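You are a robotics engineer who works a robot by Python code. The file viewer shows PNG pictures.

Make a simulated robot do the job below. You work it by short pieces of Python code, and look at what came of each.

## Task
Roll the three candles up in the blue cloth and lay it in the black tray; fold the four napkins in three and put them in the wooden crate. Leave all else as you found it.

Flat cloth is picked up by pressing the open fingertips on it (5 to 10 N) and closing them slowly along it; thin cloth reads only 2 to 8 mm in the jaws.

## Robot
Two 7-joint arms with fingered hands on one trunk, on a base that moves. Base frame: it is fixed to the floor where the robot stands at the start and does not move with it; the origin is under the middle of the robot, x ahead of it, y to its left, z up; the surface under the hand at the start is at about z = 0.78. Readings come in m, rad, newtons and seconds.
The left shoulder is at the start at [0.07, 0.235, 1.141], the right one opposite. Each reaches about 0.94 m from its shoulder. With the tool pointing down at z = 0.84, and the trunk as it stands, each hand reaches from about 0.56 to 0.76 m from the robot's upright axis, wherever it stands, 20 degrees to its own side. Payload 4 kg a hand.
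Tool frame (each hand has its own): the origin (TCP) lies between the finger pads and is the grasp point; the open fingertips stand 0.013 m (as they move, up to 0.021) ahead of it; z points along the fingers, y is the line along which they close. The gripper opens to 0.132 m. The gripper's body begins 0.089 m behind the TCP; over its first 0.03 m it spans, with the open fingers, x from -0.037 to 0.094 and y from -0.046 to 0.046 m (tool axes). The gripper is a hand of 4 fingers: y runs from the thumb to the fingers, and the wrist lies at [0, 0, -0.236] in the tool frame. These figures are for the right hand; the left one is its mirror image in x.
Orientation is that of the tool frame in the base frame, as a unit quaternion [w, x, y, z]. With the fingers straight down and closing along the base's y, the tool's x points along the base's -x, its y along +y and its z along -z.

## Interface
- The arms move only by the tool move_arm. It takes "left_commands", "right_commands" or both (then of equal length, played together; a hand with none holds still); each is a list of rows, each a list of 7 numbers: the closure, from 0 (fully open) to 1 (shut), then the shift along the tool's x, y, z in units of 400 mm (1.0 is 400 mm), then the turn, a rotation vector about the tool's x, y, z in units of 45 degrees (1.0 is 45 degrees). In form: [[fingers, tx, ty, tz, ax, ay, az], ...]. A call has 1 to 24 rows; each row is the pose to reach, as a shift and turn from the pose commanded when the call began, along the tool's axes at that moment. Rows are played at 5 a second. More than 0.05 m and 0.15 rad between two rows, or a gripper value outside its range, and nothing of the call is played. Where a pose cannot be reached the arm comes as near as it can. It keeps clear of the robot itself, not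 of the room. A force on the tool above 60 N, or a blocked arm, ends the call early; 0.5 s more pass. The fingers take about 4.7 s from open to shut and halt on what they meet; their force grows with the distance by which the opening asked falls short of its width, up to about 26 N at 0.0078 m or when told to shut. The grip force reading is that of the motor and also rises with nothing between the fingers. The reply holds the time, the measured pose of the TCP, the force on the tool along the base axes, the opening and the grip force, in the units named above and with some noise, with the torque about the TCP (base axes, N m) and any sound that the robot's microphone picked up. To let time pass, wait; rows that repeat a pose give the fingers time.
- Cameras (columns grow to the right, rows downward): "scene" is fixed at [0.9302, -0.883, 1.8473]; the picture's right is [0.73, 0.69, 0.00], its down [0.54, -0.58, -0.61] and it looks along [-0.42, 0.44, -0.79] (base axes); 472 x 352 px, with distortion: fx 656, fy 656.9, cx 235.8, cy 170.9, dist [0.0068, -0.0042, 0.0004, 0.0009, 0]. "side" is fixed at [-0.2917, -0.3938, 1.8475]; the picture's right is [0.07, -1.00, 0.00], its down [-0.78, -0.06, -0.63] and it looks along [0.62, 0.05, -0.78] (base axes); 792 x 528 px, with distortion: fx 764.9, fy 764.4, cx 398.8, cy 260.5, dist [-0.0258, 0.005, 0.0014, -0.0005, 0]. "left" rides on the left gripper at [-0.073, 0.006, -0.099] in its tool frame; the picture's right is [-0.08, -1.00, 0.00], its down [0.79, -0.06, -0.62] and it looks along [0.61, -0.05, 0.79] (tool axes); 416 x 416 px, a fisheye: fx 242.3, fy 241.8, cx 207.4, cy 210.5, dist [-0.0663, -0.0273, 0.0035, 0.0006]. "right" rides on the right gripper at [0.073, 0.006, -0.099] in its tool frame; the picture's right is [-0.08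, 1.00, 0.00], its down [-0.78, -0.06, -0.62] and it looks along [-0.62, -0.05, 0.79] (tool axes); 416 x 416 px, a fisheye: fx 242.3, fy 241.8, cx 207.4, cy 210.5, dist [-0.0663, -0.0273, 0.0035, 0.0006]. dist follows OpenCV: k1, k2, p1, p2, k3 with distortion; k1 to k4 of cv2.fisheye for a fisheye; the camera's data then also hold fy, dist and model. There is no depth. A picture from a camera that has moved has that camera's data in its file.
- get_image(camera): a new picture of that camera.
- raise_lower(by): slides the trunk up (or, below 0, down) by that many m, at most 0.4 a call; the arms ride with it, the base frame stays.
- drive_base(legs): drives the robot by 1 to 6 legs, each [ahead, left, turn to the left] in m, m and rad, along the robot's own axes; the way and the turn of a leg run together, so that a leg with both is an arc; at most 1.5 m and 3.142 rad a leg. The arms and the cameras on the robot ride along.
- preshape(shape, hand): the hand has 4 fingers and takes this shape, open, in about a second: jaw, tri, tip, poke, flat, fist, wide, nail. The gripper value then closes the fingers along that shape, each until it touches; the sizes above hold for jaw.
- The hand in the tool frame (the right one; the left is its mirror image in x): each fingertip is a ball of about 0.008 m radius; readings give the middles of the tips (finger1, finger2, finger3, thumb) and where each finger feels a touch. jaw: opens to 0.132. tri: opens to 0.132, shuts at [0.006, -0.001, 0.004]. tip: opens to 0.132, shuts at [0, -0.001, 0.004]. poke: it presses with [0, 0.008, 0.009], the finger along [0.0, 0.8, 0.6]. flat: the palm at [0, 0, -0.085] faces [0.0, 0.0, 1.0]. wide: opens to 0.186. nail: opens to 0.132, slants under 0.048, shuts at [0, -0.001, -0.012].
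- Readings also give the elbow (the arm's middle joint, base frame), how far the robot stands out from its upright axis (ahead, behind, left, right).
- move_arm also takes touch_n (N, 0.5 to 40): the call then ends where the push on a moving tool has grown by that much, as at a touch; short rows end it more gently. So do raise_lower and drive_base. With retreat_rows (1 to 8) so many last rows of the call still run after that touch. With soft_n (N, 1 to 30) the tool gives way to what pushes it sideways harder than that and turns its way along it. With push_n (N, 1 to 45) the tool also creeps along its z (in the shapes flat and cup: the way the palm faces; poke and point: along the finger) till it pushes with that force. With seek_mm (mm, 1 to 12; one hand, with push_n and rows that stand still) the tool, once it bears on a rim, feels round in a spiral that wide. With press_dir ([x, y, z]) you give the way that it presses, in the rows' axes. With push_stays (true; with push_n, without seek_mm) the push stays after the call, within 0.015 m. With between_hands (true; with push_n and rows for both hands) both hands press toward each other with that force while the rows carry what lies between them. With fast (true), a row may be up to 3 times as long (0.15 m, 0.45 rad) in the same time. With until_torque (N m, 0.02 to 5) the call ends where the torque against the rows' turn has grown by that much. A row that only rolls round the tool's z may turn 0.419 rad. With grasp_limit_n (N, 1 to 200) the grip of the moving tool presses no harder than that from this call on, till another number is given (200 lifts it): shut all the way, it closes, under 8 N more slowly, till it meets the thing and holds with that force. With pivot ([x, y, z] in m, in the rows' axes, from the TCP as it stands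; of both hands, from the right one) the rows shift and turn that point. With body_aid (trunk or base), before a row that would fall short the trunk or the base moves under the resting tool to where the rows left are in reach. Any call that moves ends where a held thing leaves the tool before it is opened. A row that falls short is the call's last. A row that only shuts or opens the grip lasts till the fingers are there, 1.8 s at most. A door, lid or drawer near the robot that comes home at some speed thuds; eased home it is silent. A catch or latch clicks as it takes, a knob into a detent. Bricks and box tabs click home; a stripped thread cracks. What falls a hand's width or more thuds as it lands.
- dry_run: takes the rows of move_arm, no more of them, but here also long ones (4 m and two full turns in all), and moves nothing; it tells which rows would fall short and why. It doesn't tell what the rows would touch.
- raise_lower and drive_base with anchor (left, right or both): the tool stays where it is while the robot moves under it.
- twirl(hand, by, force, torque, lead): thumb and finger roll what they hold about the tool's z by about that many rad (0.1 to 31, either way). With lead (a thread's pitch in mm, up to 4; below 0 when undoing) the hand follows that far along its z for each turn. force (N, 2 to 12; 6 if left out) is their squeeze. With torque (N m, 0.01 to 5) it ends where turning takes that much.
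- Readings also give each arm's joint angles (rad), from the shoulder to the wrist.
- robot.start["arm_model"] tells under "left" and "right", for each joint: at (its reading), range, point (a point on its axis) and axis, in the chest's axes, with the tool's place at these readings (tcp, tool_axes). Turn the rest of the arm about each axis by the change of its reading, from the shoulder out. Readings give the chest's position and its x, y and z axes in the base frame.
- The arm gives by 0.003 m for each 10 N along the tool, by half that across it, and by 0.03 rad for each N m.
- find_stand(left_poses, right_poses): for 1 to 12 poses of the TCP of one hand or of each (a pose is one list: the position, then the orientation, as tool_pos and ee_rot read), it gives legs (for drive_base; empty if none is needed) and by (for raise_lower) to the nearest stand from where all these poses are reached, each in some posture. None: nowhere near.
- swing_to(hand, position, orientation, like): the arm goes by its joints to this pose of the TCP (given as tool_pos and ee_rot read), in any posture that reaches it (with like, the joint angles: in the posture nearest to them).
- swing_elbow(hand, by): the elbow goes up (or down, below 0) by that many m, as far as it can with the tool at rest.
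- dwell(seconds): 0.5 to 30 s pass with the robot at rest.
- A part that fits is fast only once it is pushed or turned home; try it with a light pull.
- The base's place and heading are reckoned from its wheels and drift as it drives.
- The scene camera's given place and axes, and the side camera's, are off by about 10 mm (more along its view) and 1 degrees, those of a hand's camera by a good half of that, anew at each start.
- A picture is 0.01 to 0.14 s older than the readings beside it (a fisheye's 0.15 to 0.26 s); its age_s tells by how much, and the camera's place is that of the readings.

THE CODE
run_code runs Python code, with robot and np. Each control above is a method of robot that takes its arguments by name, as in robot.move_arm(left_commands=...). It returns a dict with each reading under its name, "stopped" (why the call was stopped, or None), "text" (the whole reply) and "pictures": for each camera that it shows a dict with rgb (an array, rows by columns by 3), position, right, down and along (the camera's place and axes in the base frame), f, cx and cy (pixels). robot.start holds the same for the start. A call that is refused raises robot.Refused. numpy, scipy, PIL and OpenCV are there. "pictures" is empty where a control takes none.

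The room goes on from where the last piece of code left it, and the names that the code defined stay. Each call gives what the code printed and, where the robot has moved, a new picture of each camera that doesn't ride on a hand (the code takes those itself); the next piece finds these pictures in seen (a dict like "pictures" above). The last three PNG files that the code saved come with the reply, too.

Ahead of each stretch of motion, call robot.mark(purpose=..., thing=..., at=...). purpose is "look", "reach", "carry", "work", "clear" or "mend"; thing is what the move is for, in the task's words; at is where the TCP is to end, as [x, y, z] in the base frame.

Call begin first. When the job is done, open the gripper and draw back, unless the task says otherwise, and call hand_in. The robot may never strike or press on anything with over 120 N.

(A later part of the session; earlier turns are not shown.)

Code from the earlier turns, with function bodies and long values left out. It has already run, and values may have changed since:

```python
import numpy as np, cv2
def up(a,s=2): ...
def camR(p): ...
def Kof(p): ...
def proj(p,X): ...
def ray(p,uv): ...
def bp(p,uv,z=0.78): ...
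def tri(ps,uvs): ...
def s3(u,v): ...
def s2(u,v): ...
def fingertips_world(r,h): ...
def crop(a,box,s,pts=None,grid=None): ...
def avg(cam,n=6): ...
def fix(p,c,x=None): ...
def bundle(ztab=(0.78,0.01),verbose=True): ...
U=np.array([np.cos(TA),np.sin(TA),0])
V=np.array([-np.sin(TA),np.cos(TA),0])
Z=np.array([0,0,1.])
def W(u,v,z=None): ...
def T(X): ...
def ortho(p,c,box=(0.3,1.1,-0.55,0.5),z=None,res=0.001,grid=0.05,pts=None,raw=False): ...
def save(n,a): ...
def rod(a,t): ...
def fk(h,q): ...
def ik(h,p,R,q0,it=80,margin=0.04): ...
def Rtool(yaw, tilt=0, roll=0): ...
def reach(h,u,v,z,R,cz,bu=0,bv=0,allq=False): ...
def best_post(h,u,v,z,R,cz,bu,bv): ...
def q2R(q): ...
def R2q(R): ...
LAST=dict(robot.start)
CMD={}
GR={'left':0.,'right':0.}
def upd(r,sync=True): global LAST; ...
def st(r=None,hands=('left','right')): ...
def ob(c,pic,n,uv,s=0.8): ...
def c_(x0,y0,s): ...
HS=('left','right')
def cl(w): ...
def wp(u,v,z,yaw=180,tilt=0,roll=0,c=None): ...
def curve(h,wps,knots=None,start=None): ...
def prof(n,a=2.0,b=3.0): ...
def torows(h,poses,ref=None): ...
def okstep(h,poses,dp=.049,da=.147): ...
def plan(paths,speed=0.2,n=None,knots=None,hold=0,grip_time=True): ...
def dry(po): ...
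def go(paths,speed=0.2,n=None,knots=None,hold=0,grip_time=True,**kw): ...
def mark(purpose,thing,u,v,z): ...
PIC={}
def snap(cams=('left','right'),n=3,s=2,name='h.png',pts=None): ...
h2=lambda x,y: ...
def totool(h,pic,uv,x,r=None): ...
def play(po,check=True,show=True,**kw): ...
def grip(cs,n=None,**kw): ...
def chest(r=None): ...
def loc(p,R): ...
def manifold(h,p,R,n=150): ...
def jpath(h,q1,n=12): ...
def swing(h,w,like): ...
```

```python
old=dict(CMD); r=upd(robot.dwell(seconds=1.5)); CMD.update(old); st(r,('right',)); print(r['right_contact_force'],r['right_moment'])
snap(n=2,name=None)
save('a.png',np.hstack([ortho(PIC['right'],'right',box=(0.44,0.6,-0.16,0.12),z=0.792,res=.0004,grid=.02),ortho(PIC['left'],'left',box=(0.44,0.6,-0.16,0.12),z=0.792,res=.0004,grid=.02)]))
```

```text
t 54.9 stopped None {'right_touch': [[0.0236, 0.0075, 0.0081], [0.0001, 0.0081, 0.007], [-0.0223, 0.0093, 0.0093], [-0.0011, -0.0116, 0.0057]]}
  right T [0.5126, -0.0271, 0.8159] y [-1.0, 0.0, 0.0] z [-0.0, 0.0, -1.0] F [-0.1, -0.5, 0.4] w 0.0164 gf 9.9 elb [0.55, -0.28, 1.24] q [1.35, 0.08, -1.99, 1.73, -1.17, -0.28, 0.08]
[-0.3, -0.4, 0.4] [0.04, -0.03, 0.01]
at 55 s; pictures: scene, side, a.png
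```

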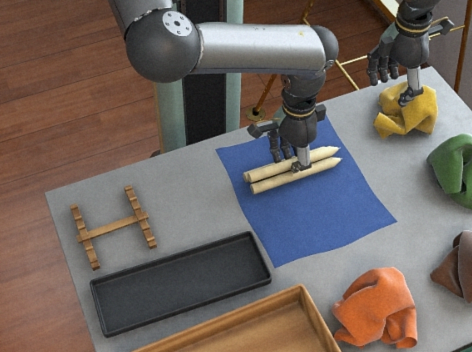

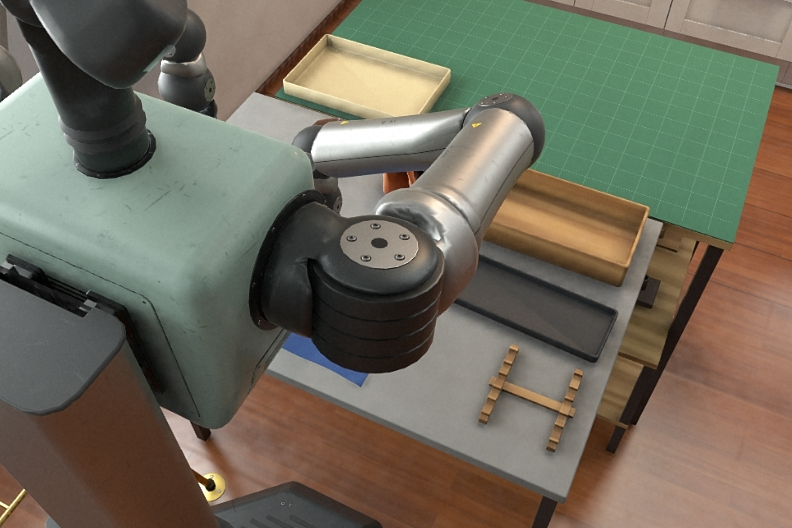

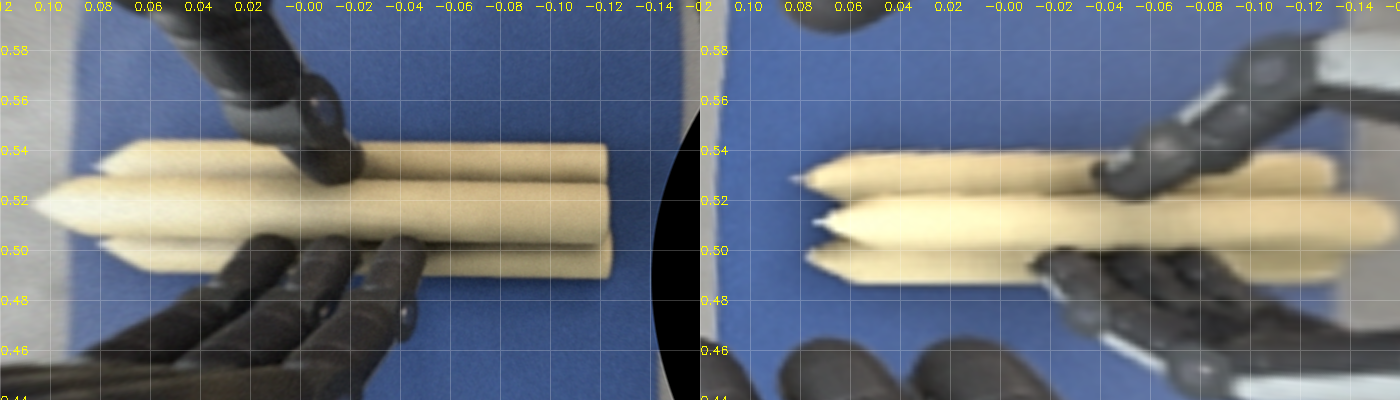

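```python
mark('carry','candles',0.5135,-0.029,0.8128)
p0=T(CMD['right'][0]); R0=CMD['right'][1]; po=[]
for w in np.linspace(0.0165,0.0435,10):
    a=(w*1000+18)/2; s=max(0,a-(14.7+(a-17)/2)); dz=18.5-np.sqrt(18.65**2-s*s)
    po.append((W(p0[0],p0[1],p0[2]-0.0008-dz/1000),R0,cl(w)))
po+=[po[-1]]*2
r=play({'right':po})
snap(n=2)
save('a.png',np.hstack([ortho(PIC['right'],'right',box=(0.44,0.6,-0.16,0.12),z=0.792,res=.0004,grid=.02),ortho(PIC['left'],'left',box=(0.44,0.6,-0.16,0.12),z=0.792,res=.0004,grid=.02)]))
```

```text
rows 12
t 58.9 stopped None {}
  right T [0.5127, -0.029, 0.8128] y [-1.0, 0.0, 0.0] z [-0.0, -0.0, -1.0] F [0.0, -0.1, -0.1] w 0.0443 gf 0.0 elb [0.55, -0.29, 1.24] q [1.35, 0.08, -1.99, 1.73, -1.17, -0.29, 0.07]
at 59 s; pictures: scene, side, h.png, a.png
```

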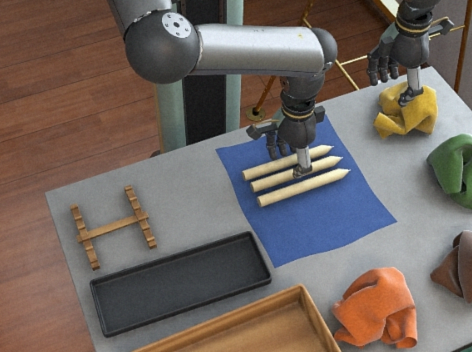

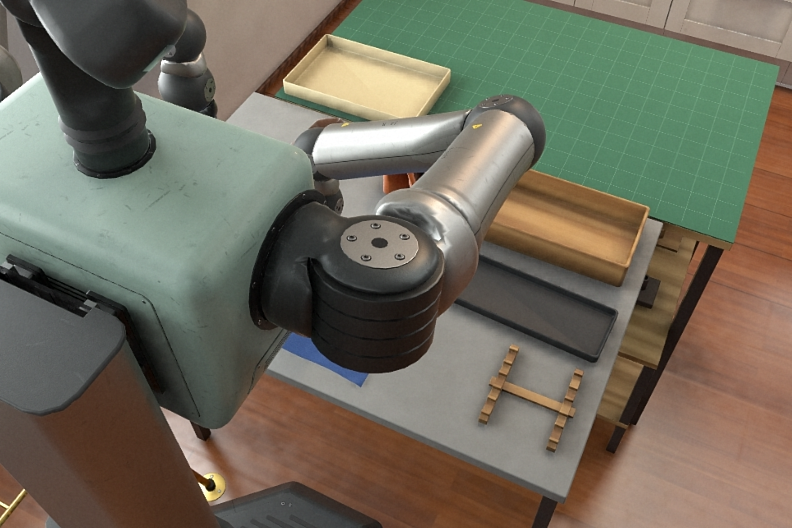

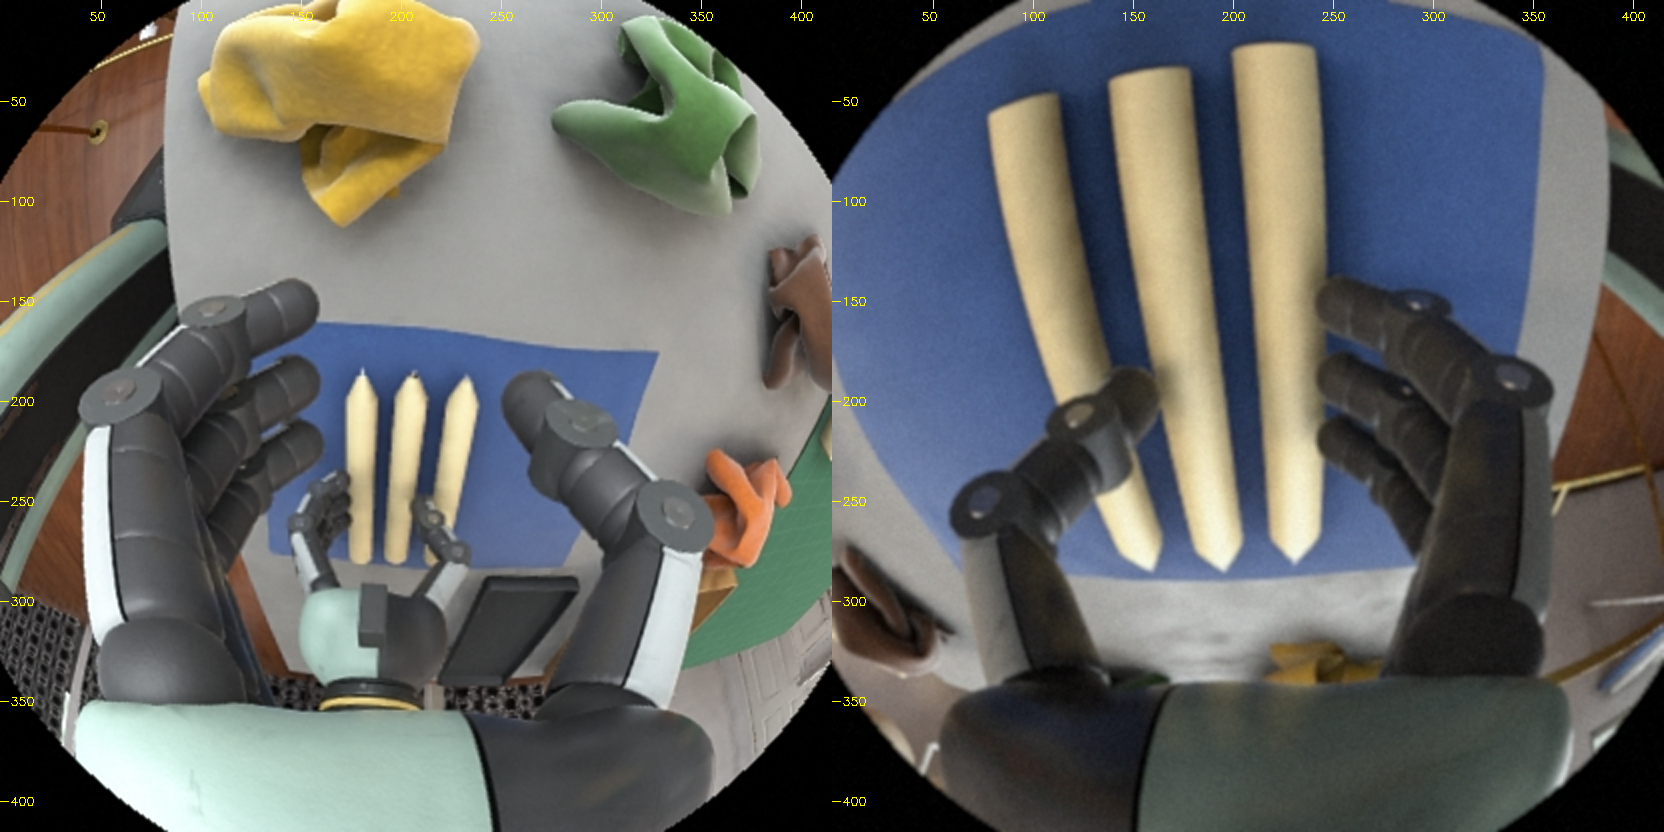

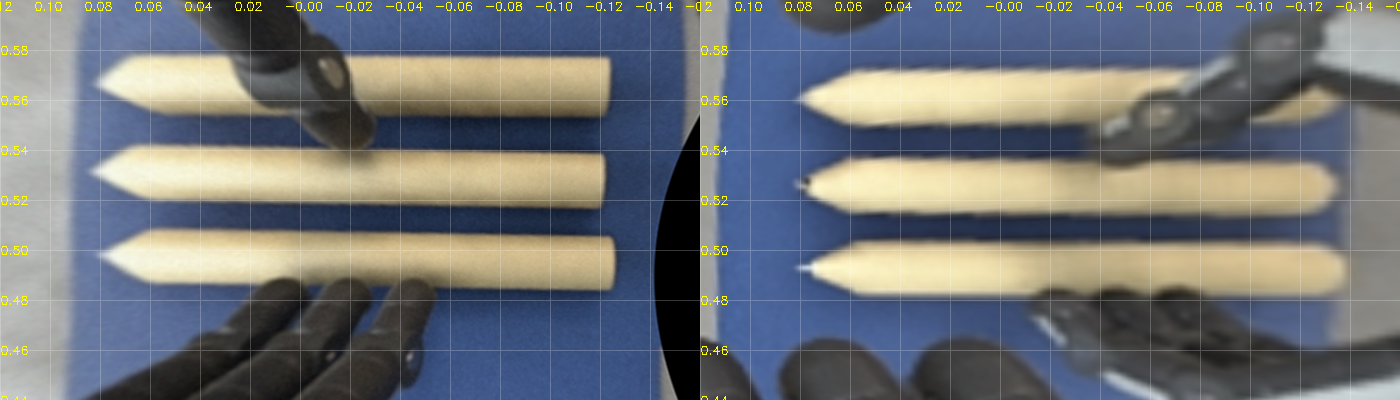

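```python
mark('work','candles',0.521,-0.029,0.7995)
go({'right':[wp(0.517,-0.029,0.823,c=cl(.056)),wp(0.529,-0.029,0.823,c=cl(.096)),wp(0.5295,-0.029,0.812,c=cl(.102)),wp(0.5295,-0.029,0.7995,c=cl(.102))]},n=13,knots=[.15,.72,.88,1],show=False)
go({'right':[wp(0.5275,-0.029,0.7995,c=cl(.088)),wp(0.521,-0.029,0.7995,c=cl(.0605))]},n=11,hold=2,knots=[.33,1],grasp_limit_n=8)
snap(n=2)
save('a.png',np.hstack([ortho(PIC['right'],'right',box=(0.38,0.6,-0.16,0.12),z=0.792,res=.0004,grid=.02),ortho(PIC['left'],'left',box=(0.38,0.6,-0.16,0.12),z=0.792,res=.0004,grid=.02)]))
```

```text
rows 13
t 67.8 stopped None {'right_touch': [None, None, None, [0.0006, -0.0309, 0.0059]]}
  right T [0.5212, -0.0312, 0.7991] y [-1.0, 0.0, -0.01] z [0.01, -0.01, -1.0] F [0.1, -0.4, 0.5] w 0.0611 gf 0.0 elb [0.55, -0.28, 1.23] q [1.33, 0.08, -2.01, 1.68, -1.15, -0.3, 0.03]
at 68 s; pictures: scene, side, h.png, a.png
```

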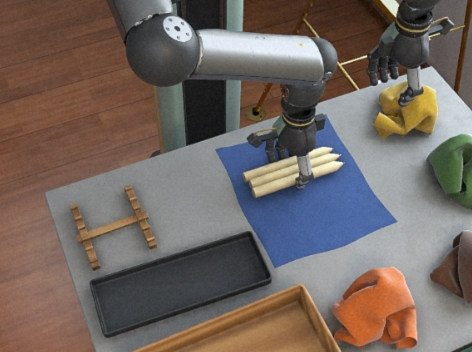

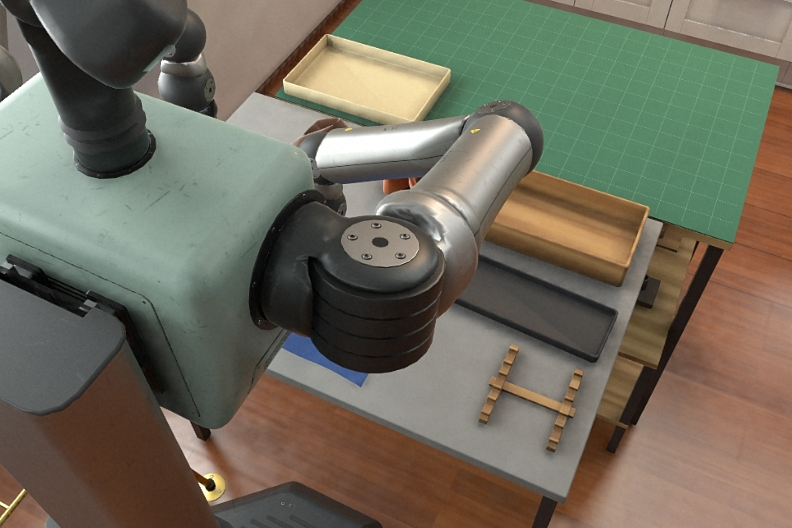

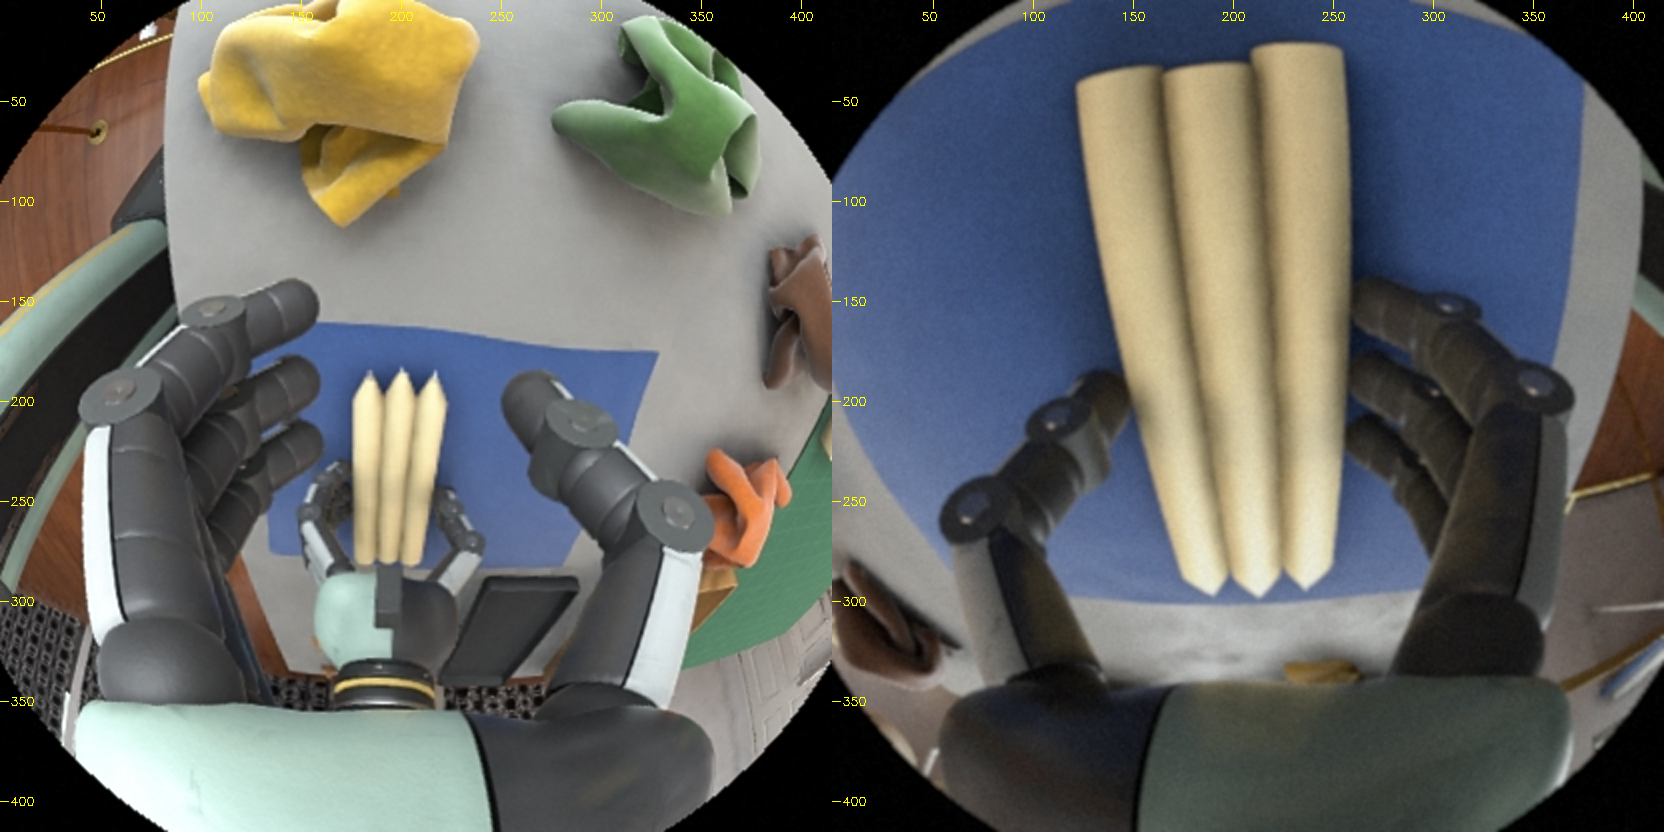

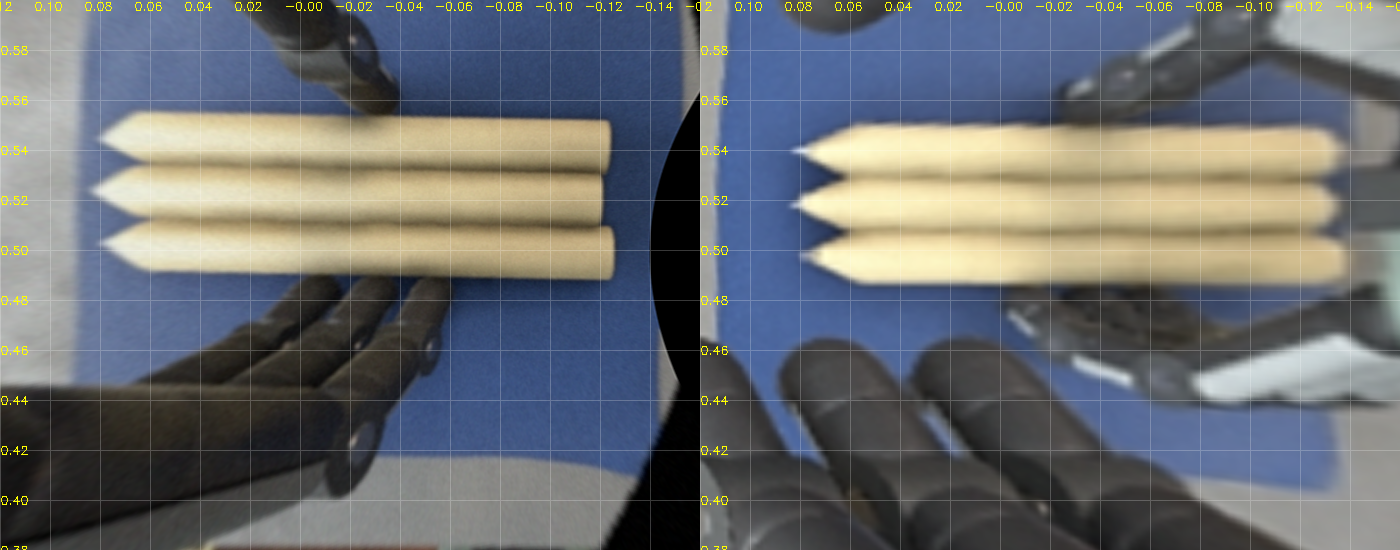

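```python
mark('clear','candles',0.521,-0.035,0.835)
grip({'right':cl(.069)},n=1,show=False)
mark('reach','blue cloth',0.431,-0.102,0.803)
po=plan({'right':[wp(0.518,-0.033,0.832,c=cl(.069)),wp(0.46,-0.085,0.838,tilt=-1,c=cl(.045)),wp(0.431,-0.102,0.806,tilt=-2,c=cl(.032))],
         'left':[wp(0.505,0.15,0.93),wp(0.45,0.075,0.86,tilt=-1,c=cl(.038)),wp(0.429,0.058,0.806,tilt=-2,c=cl(.032))]},n=12,knots=[.22,.68,1])
play(po)
snap(n=3)
save('a.png',np.vstack([ortho(PIC['right'],'right',box=(0.37,0.53,-0.18,0.14),z=0.781,res=.0004,grid=.02),ortho(PIC['left'],'left',box=(0.37,0.53,-0.18,0.14),z=0.781,res=.0004,grid=.02)]))
print(LAST['left_fingertips'],LAST['right_fingertips'])
```

```text
rows 12
t 72.2 stopped None {}
  right T [0.4312, -0.1041, 0.8059] y [-1.0, 0.0, 0.04] z [-0.04, -0.01, -1.0] F [0.0, 0.0, 0.0] w 0.0329 gf 0.0 elb [0.54, -0.35, 1.23] q [1.31, 0.26, -2.07, 2.04, -1.17, -0.44, 0.18]
  left T [0.429, 0.058, 0.8066] y [-1.0, 0.0, 0.03] z [-0.03, 0.0, -1.0] F [-0.1, -0.3, -0.1] w 0.0335 gf 0.0 elb [0.54, 0.29, 1.25] q [1.4, 0.37, -2.21, 2.14, -1.03, -0.47, 0.11]
[[-0.0232, 0.0238, 0.0046], [0.0001, 0.0244, 0.0051], [0.0223, 0.0246, 0.0048], [0.0007, -0.0257, 0.0029]] [[0.0238, 0.0238, 0.0049], [-0.0003, 0.0244, 0.0054], [-0.0223, 0.0245, 0.0049], [0.0007, -0.0258, 0.0026]]
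at 72 s; pictures: scene, side, h.png, a.png
```

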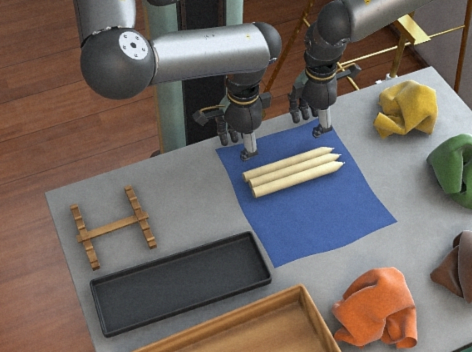

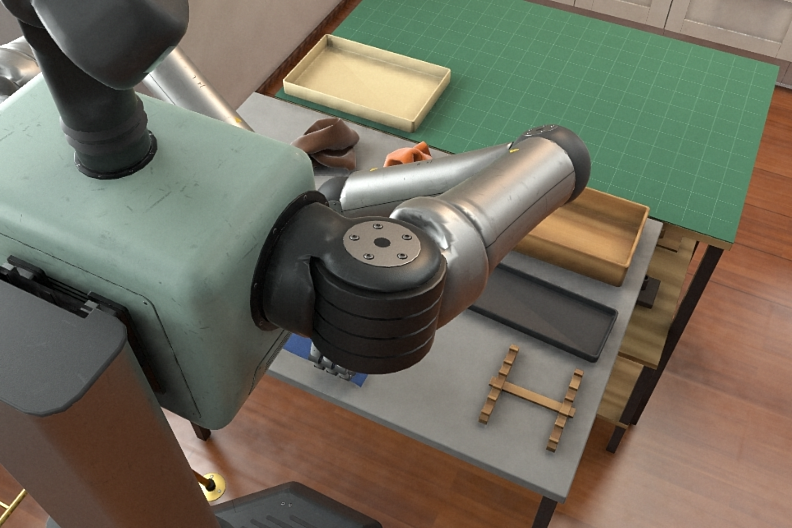

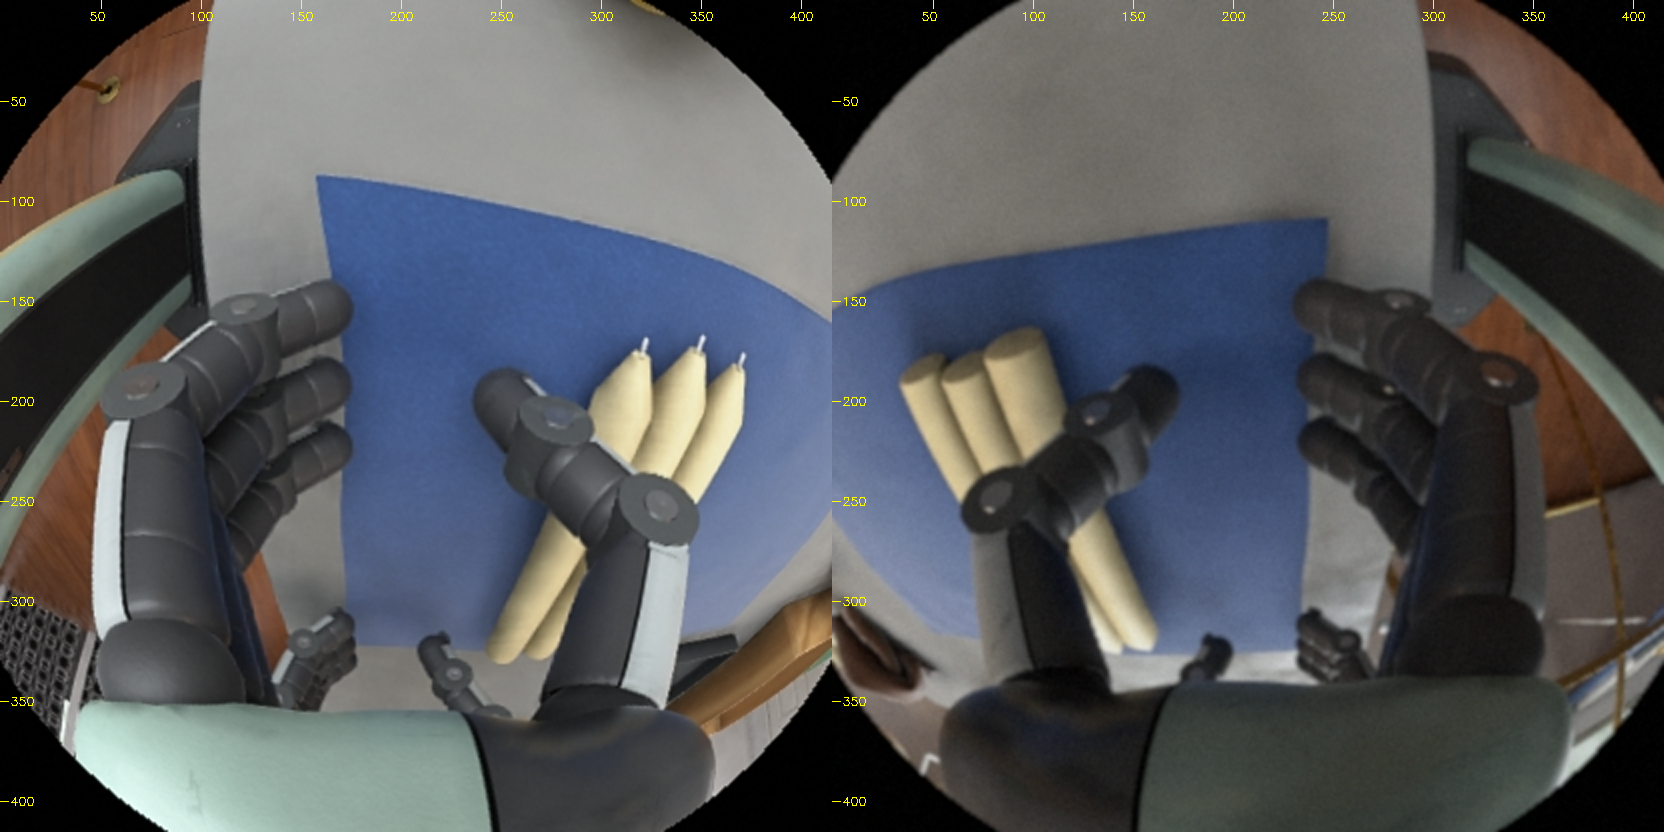

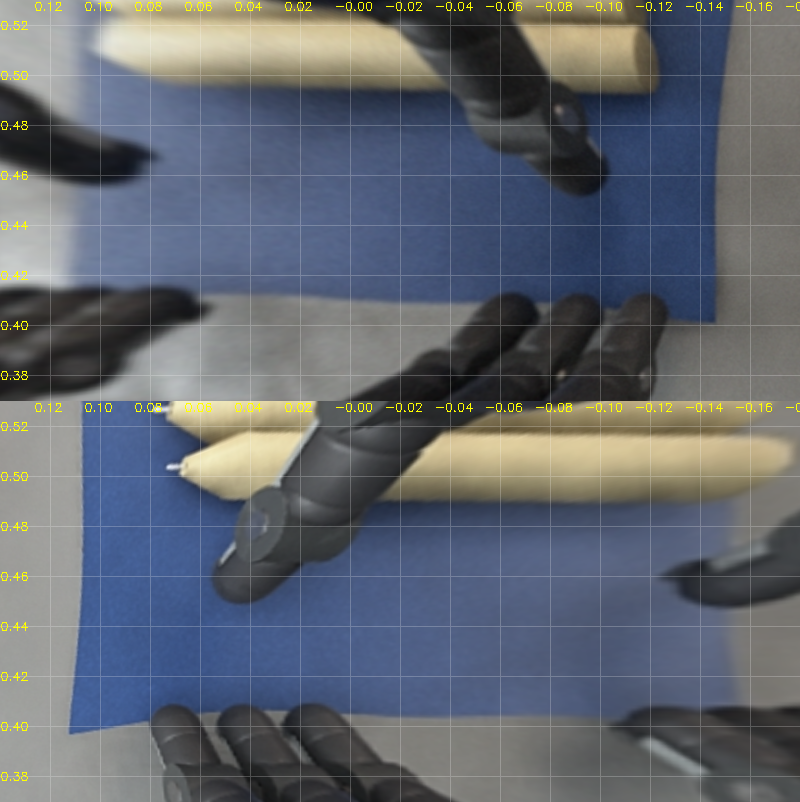

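```python
def rel(h,du=0,dv=0,dz=0,c=None,R=None):
    p,R0=CMD[h]; return (p+du*U+dv*V+dz*Z,R0 if R is None else R,GR[h] if c is None else c)
mark('work','blue cloth',0.451,-0.102,0.794)
po={h:[rel(h,.002,0,-.004),rel(h,.004,0,-.007)]+[rel(h,.004,0,-.008)]*4 for h in HS}
r=play(po,push_n=6)
po={h:[rel(h,.016*k/10,0,0,c=GR[h]+(1-GR[h])*k/10) for k in list(range(1,11))+[10,10]] for h in HS}
r=play(po,push_n=6,grasp_limit_n=200)
snap(n=2)
```

```text
rows 6
t 73.8 stopped None {}
  left T [0.4332, 0.0577, 0.795] y [-1.0, 0.0, 0.02] z [-0.02, 0.0, -1.0] F [0.4, 0.4, 7.7] w 0.0325 gf 0.1 elb [0.53, 0.29, 1.25] q [1.38, 0.37, -2.22, 2.1, -1.01, -0.48, 0.07]
  right T [0.4359, -0.1033, 0.795] y [-1.0, 0.0, 0.02] z [-0.02, -0.0, -1.0] F [0.2, -0.8, 6.1] w 0.0319 gf 0.1 elb [0.54, -0.35, 1.22] q [1.29, 0.25, -2.08, 2.0, -1.15, -0.46, 0.15]
  >> ['stopped in row 7 (right hand): the held thing left the tool; the commanded pose is now the measured one']
rows 12
t 75.7 stopped stopped in row 7 (right hand): the held thing left the tool; the commanded pose is now the measured one {}
  left T [0.4409, 0.0576, 0.7934] y [-1.0, 0.0, 0.03] z [-0.03, 0.0, -1.0] F [0.1, -0.3, 2.8] w 0.0087 gf 6.0 elb [0.53, 0.29, 1.25] q [1.38, 0.38, -2.21, 2.08, -1.01, -0.45, 0.05]
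  right T [0.4439, -0.1044, 0.7922] y [-1.0, 0.0, 0.03] z [-0.03, -0.0, -1.0] F [0.1, -0.2, 0.5] w 0.0074 gf 23.7 elb [0.54, -0.35, 1.22] q [1.29, 0.26, -2.07, 1.98, -1.14, -0.44, 0.11]
at 77 s; pictures: scene, side, h.png
```

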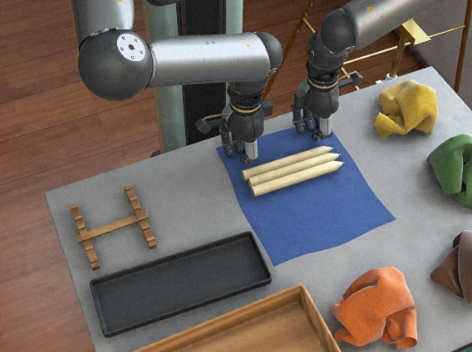

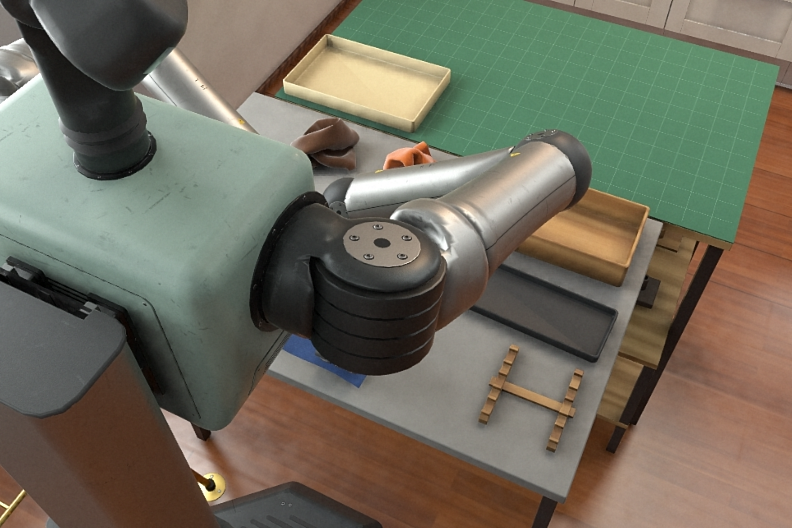

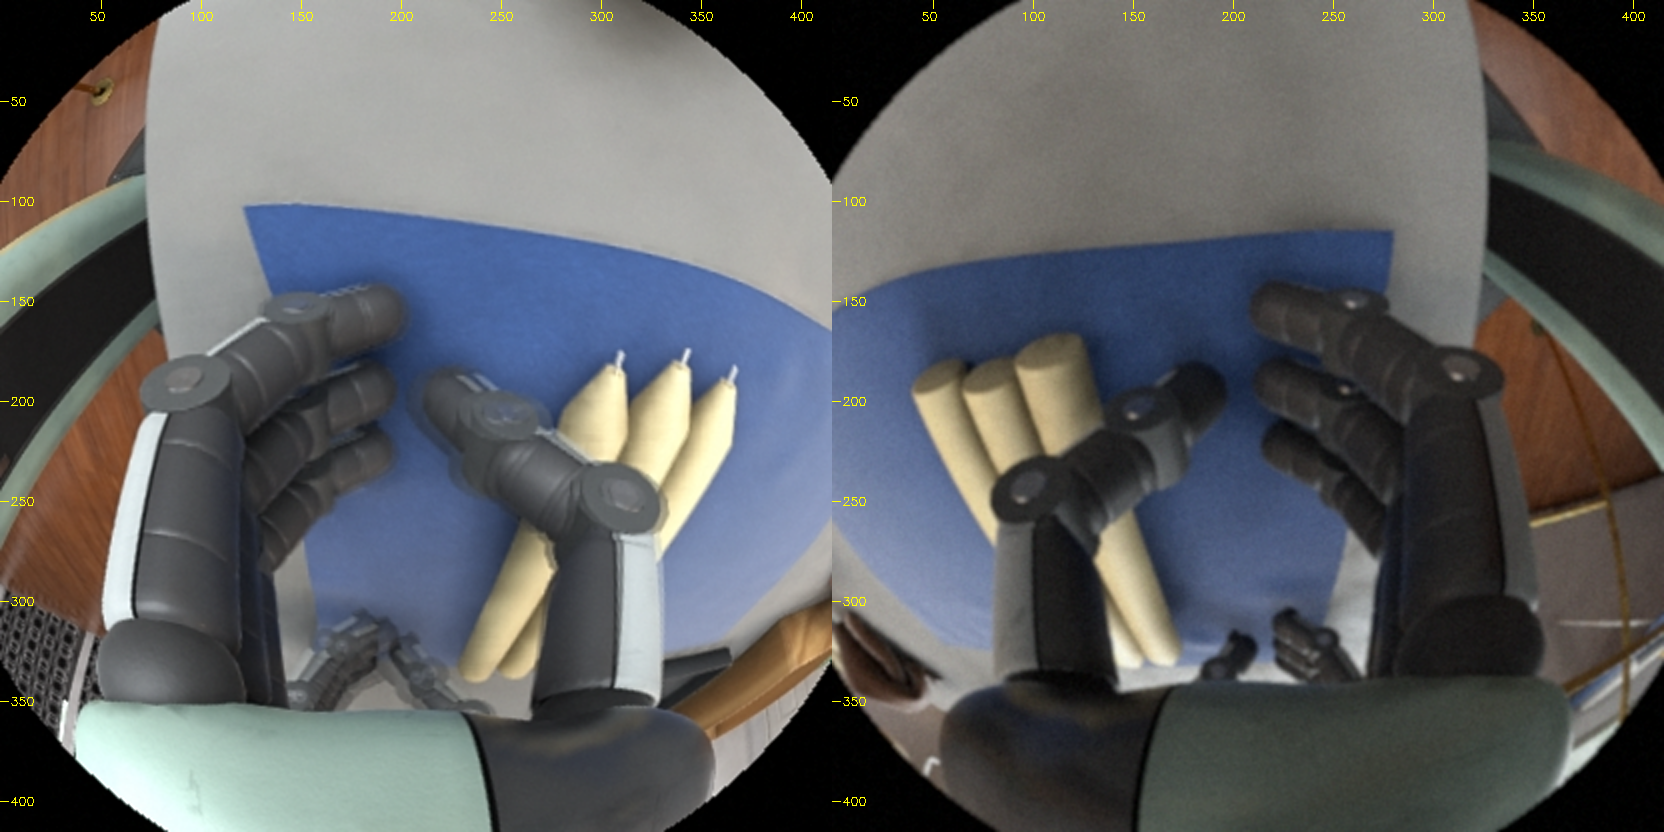

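```python
print(LAST['text'])
snap(n=4,name=None)
save('a.png',np.hstack([crop(PIC['left']['rgb'],(100,80,300,280),4,grid=20),crop(PIC['right']['rgb'],(120,80,320,280),4,grid=20)]))
save('b.png',np.vstack([ortho(PIC['right'],'right',box=(0.37,0.53,-0.18,0.14),z=0.781,res=.0004,grid=.02),ortho(PIC['left'],'left',box=(0.37,0.53,-0.18,0.14),z=0.781,res=.0004,grid=.02)]))
s=avg('side',3); save('c.png',crop(s['rgb'],(270,320,400,410),7))
```

```text
time_s: 75.7
left_tool_pos: [0.4304, -0.1118, 0.7934]
left_ee_rot: [-0.008, -0.559, 0.829, 0.013]
left_contact_force: [0.0, -0.3, 2.8]
left_moment: [0.06, 0.01, 0.0]
left_grip_width: 0.0087
left_finger_force: 6.0
left_shape: jaw
left_fingertips: [[-0.0231, 0.0091, 0.0032], [-0.0002, 0.0116, 0.0044], [0.0237, 0.0102, 0.0043], [0.0002, -0.009, 0.002]]
left_joint angles: [1.381, 0.375, -2.208, 2.077, -1.009, -0.454, 0.049]
left_elbow: [0.6042, 0.068, 1.2482]
right_tool_pos: [0.3725, -0.2631, 0.7922]
right_ee_rot: [-0.011, -0.558, 0.829, 0.012]
right_contact_force: [0.0, -0.2, 0.5]
right_moment: [0.05, -0.01, 0.0]
right_grip_width: 0.0074
right_finger_force: 23.7
right_shape: jaw
right_fingertips: [[0.023, 0.0065, 0.002], [-0.0002, 0.0102, 0.003], [-0.0224, 0.0059, 0.0025], [0.0, -0.0036, -0.0015]]
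right_joint angles: [1.29, 0.262, -2.073, 1.979, -1.136, -0.443, 0.113]
right_elbow: [0.368, -0.525, 1.2189]
left joints allow a turn about the tool's z of: [3.142, -3.142]
right joints allow a turn about the tool's z of: [2.967, -3.316]
trunk travel left (down, up): [-0.809, 0.131]
robot x, y, heading: [0.114, -0.1031, -0.381]
stands out: [0.48, 0.29, 0.42, 0.37]
chest position: [0.1172, -0.1015, 1.3288]
chest axes: [[0.9276, -0.3736, -0.0032], [0.3736, 0.9276, -0.0002], [0.003, -0.001, 1.0]]
stopped in row 7 (right hand): the held thing left the tool; the commanded pose is now the measured one
at 77 s; pictures: a.png, b.png, c.png
```

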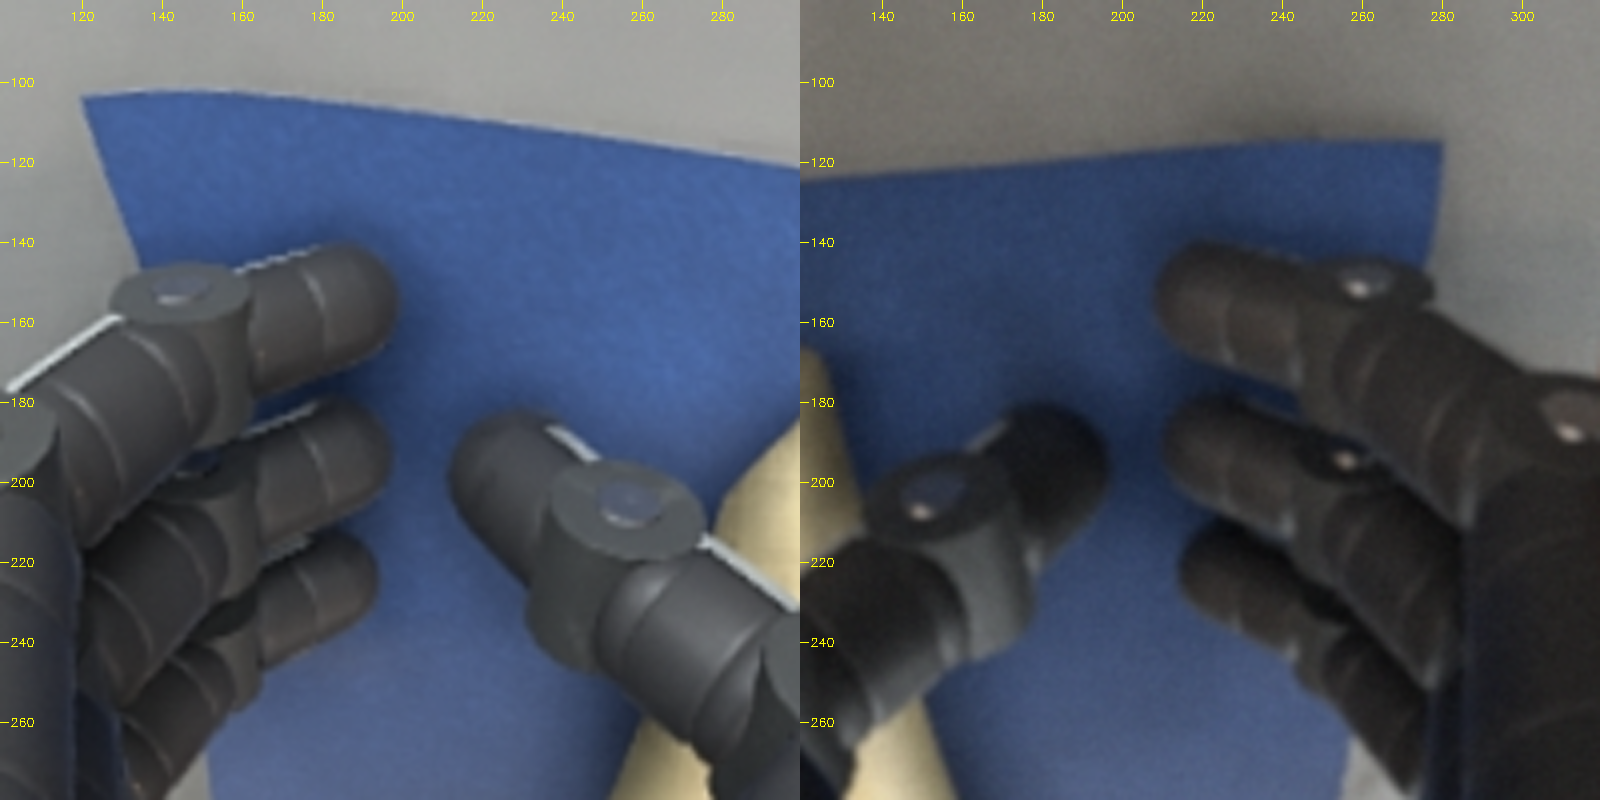

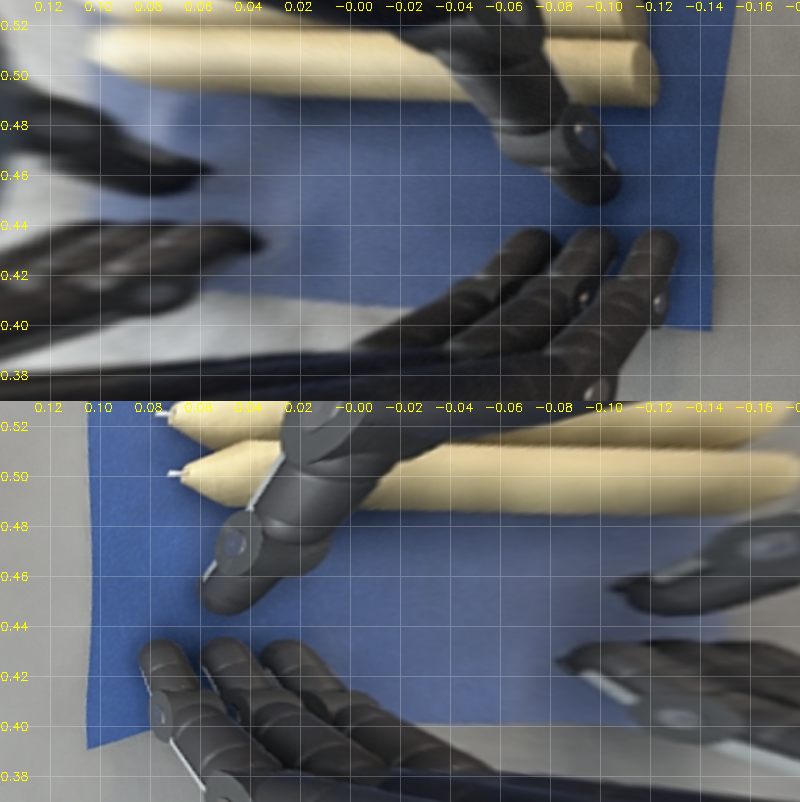

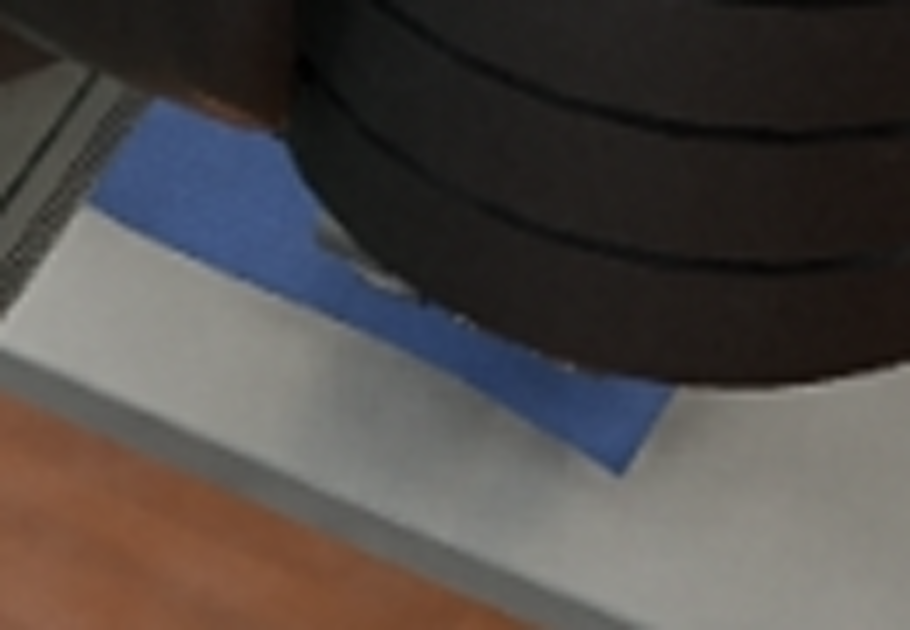

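```python
mark('mend','blue cloth',0.427,-0.102,0.794)
for h in HS: GR[h]=cl(.009)
go({'right':[wp(0.4435,-0.103,0.803,tilt=-1.5,c=cl(.010)),wp(0.4285,-0.102,0.803,tilt=-1.5,c=cl(.060)),wp(0.4275,-0.102,0.797,tilt=-1.5,c=cl(.062))],
    'left':[wp(0.4405,0.058,0.803,tilt=-1.5,c=cl(.010)),wp(0.4255,0.058,0.803,tilt=-1.5,c=cl(.060)),wp(0.4245,0.058,0.797,tilt=-1.5,c=cl(.062))]},n=13,knots=[.1,.9,1],show=False)
def sweep(hs,w1,n,inner='thumb',frac=0.5,pre=0,dz=0.0,post=0):
    po={}
    for h in hs:
        p,R=CMD[h]; w0=0.132*(1-GR[h]); y=R[:,1].copy(); y[2]=0; y/=np.linalg.norm(y); s=-1 if inner=='thumb' else 1
        po[h]=[(p,R,GR[h])]*pre+[(p+s*y*(w0-w1)*frac*k/n-Z*dz*k/n,R,cl(w0+(w1-w0)*k/n)) for k in list(range(1,n+1))+[n]*post]
    return po
r=play(sweep(HS,0.030,10,pre=4,dz=.001),push_n=7)
print(r['left_fingertips'],r['right_fingertips'])
def closeup(name='a.png'):
    for c in HS: robot.get_image(camera=c)
    snap(n=3,name=None)
    save(name,np.hstack([crop(PIC['left']['rgb'],(70,60,350,340),3,grid=20),crop(PIC['right']['rgb'],(70,60,350,340),3,grid=20)]))
closeup()
```

```text
>> ['stopped in row 8 (left hand): the held thing left the tool; the commanded pose is now the measured one']
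rows 14
t 81.8 stopped stopped in row 8 (left hand): the held thing left the tool; the commanded pose is now the measured one {'left_touch': [None, None, None, [0.0043, -0.0335, 0.0137]]}
  left T [0.4292, 0.0579, 0.7944] y [-1.0, -0.0, 0.02] z [-0.02, 0.0, -1.0] F [-1.0, 0.1, 2.1] w 0.0459 gf 0.1 elb [0.53, 0.29, 1.24] q [1.37, 0.37, -2.21, 2.11, -1.02, -0.5, 0.08]
  right T [0.4321, -0.1015, 0.7938] y [-1.0, 0.0, 0.01] z [-0.01, -0.0, -1.0] F [0.6, 0.2, 0.1] w 0.0406 gf 18.6 elb [0.54, -0.34, 1.22] q [1.28, 0.25, -2.08, 2.01, -1.15, -0.49, 0.17]
[[-0.0233, 0.033, 0.0041], [0.0001, 0.031, 0.0056], [0.0229, 0.031, 0.005], [-0.0002, -0.0307, 0.0033]] [[0.0228, 0.0288, 0.0051], [-0.0006, 0.0271, 0.0042], [-0.0226, 0.0283, 0.0053], [-0.0006, -0.0262, 0.0019]]
at 83 s; pictures: scene, side, a.png
```

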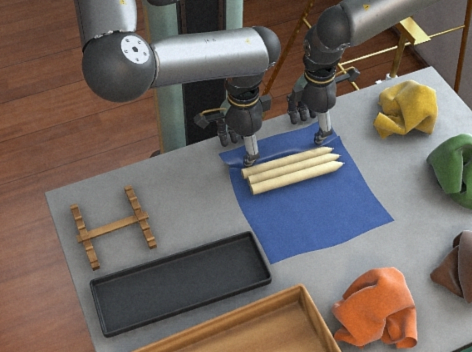

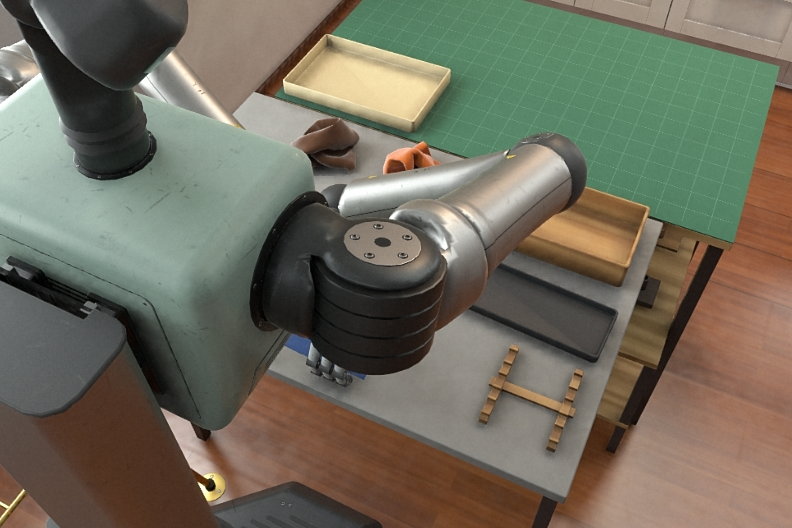

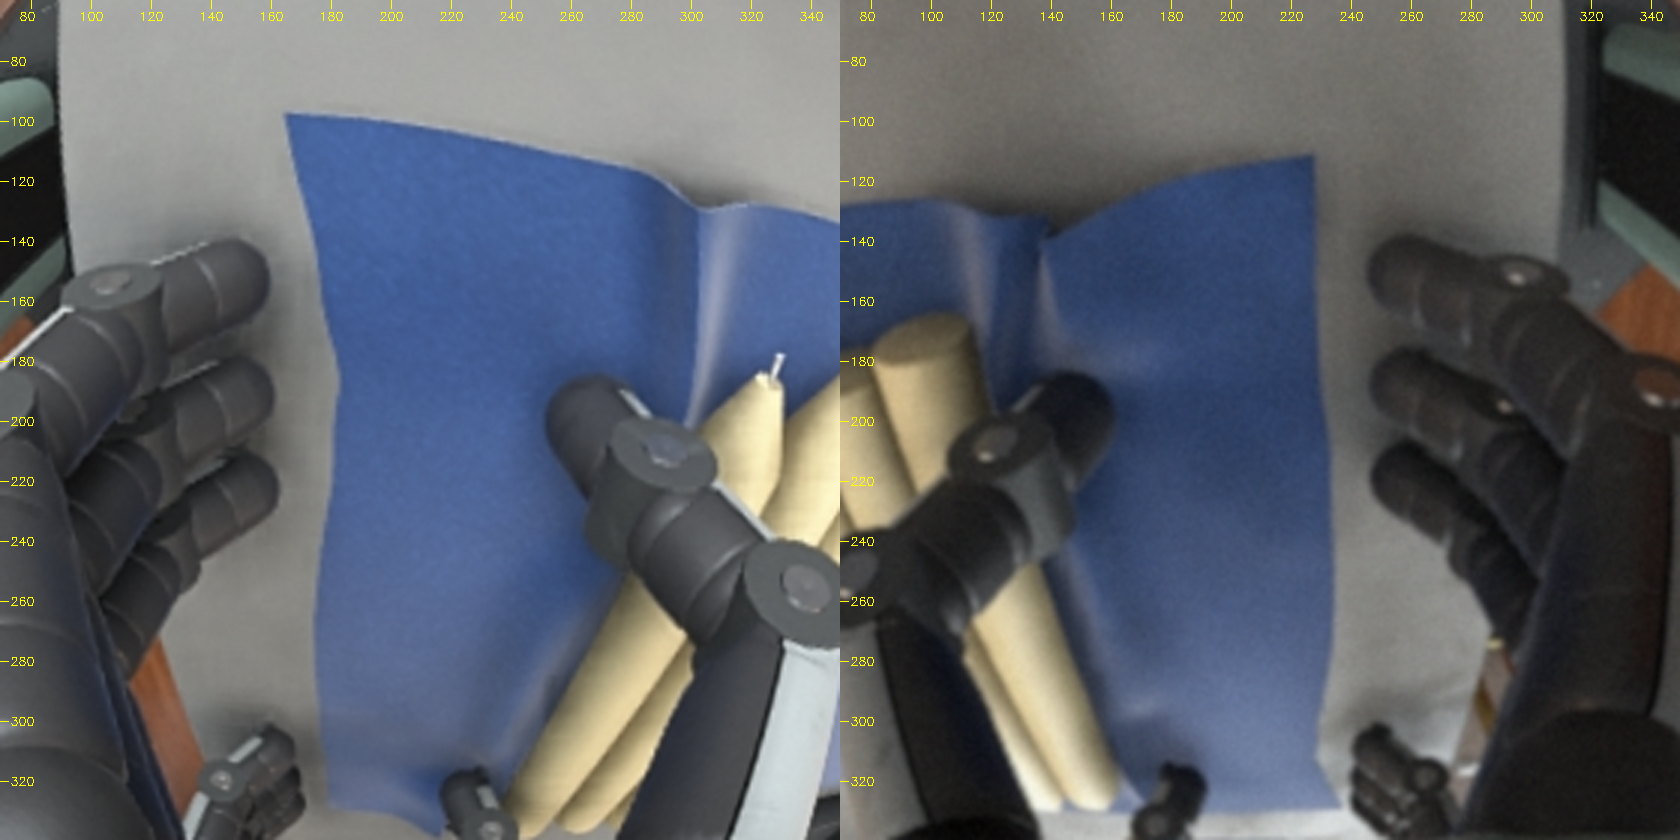

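```python
save('b.png',np.vstack([ortho(PIC['right'],'right',box=(0.37,0.55,-0.18,0.14),z=0.781,res=.0004,grid=.02),ortho(PIC['left'],'left',box=(0.37,0.55,-0.18,0.14),z=0.781,res=.0004,grid=.02)]))
PIC['scene']=avg('scene',5)
save('c.png',crop(PIC['scene']['rgb'],(200,100,410,280),6,grid=20))
save('d.png',ortho(PIC['scene'],'scene',box=(0.35,0.75,-0.2,0.16),z=0.782,res=.0005,grid=.02))
```

```text
at 83 s; pictures: b.png, c.png, d.png
```

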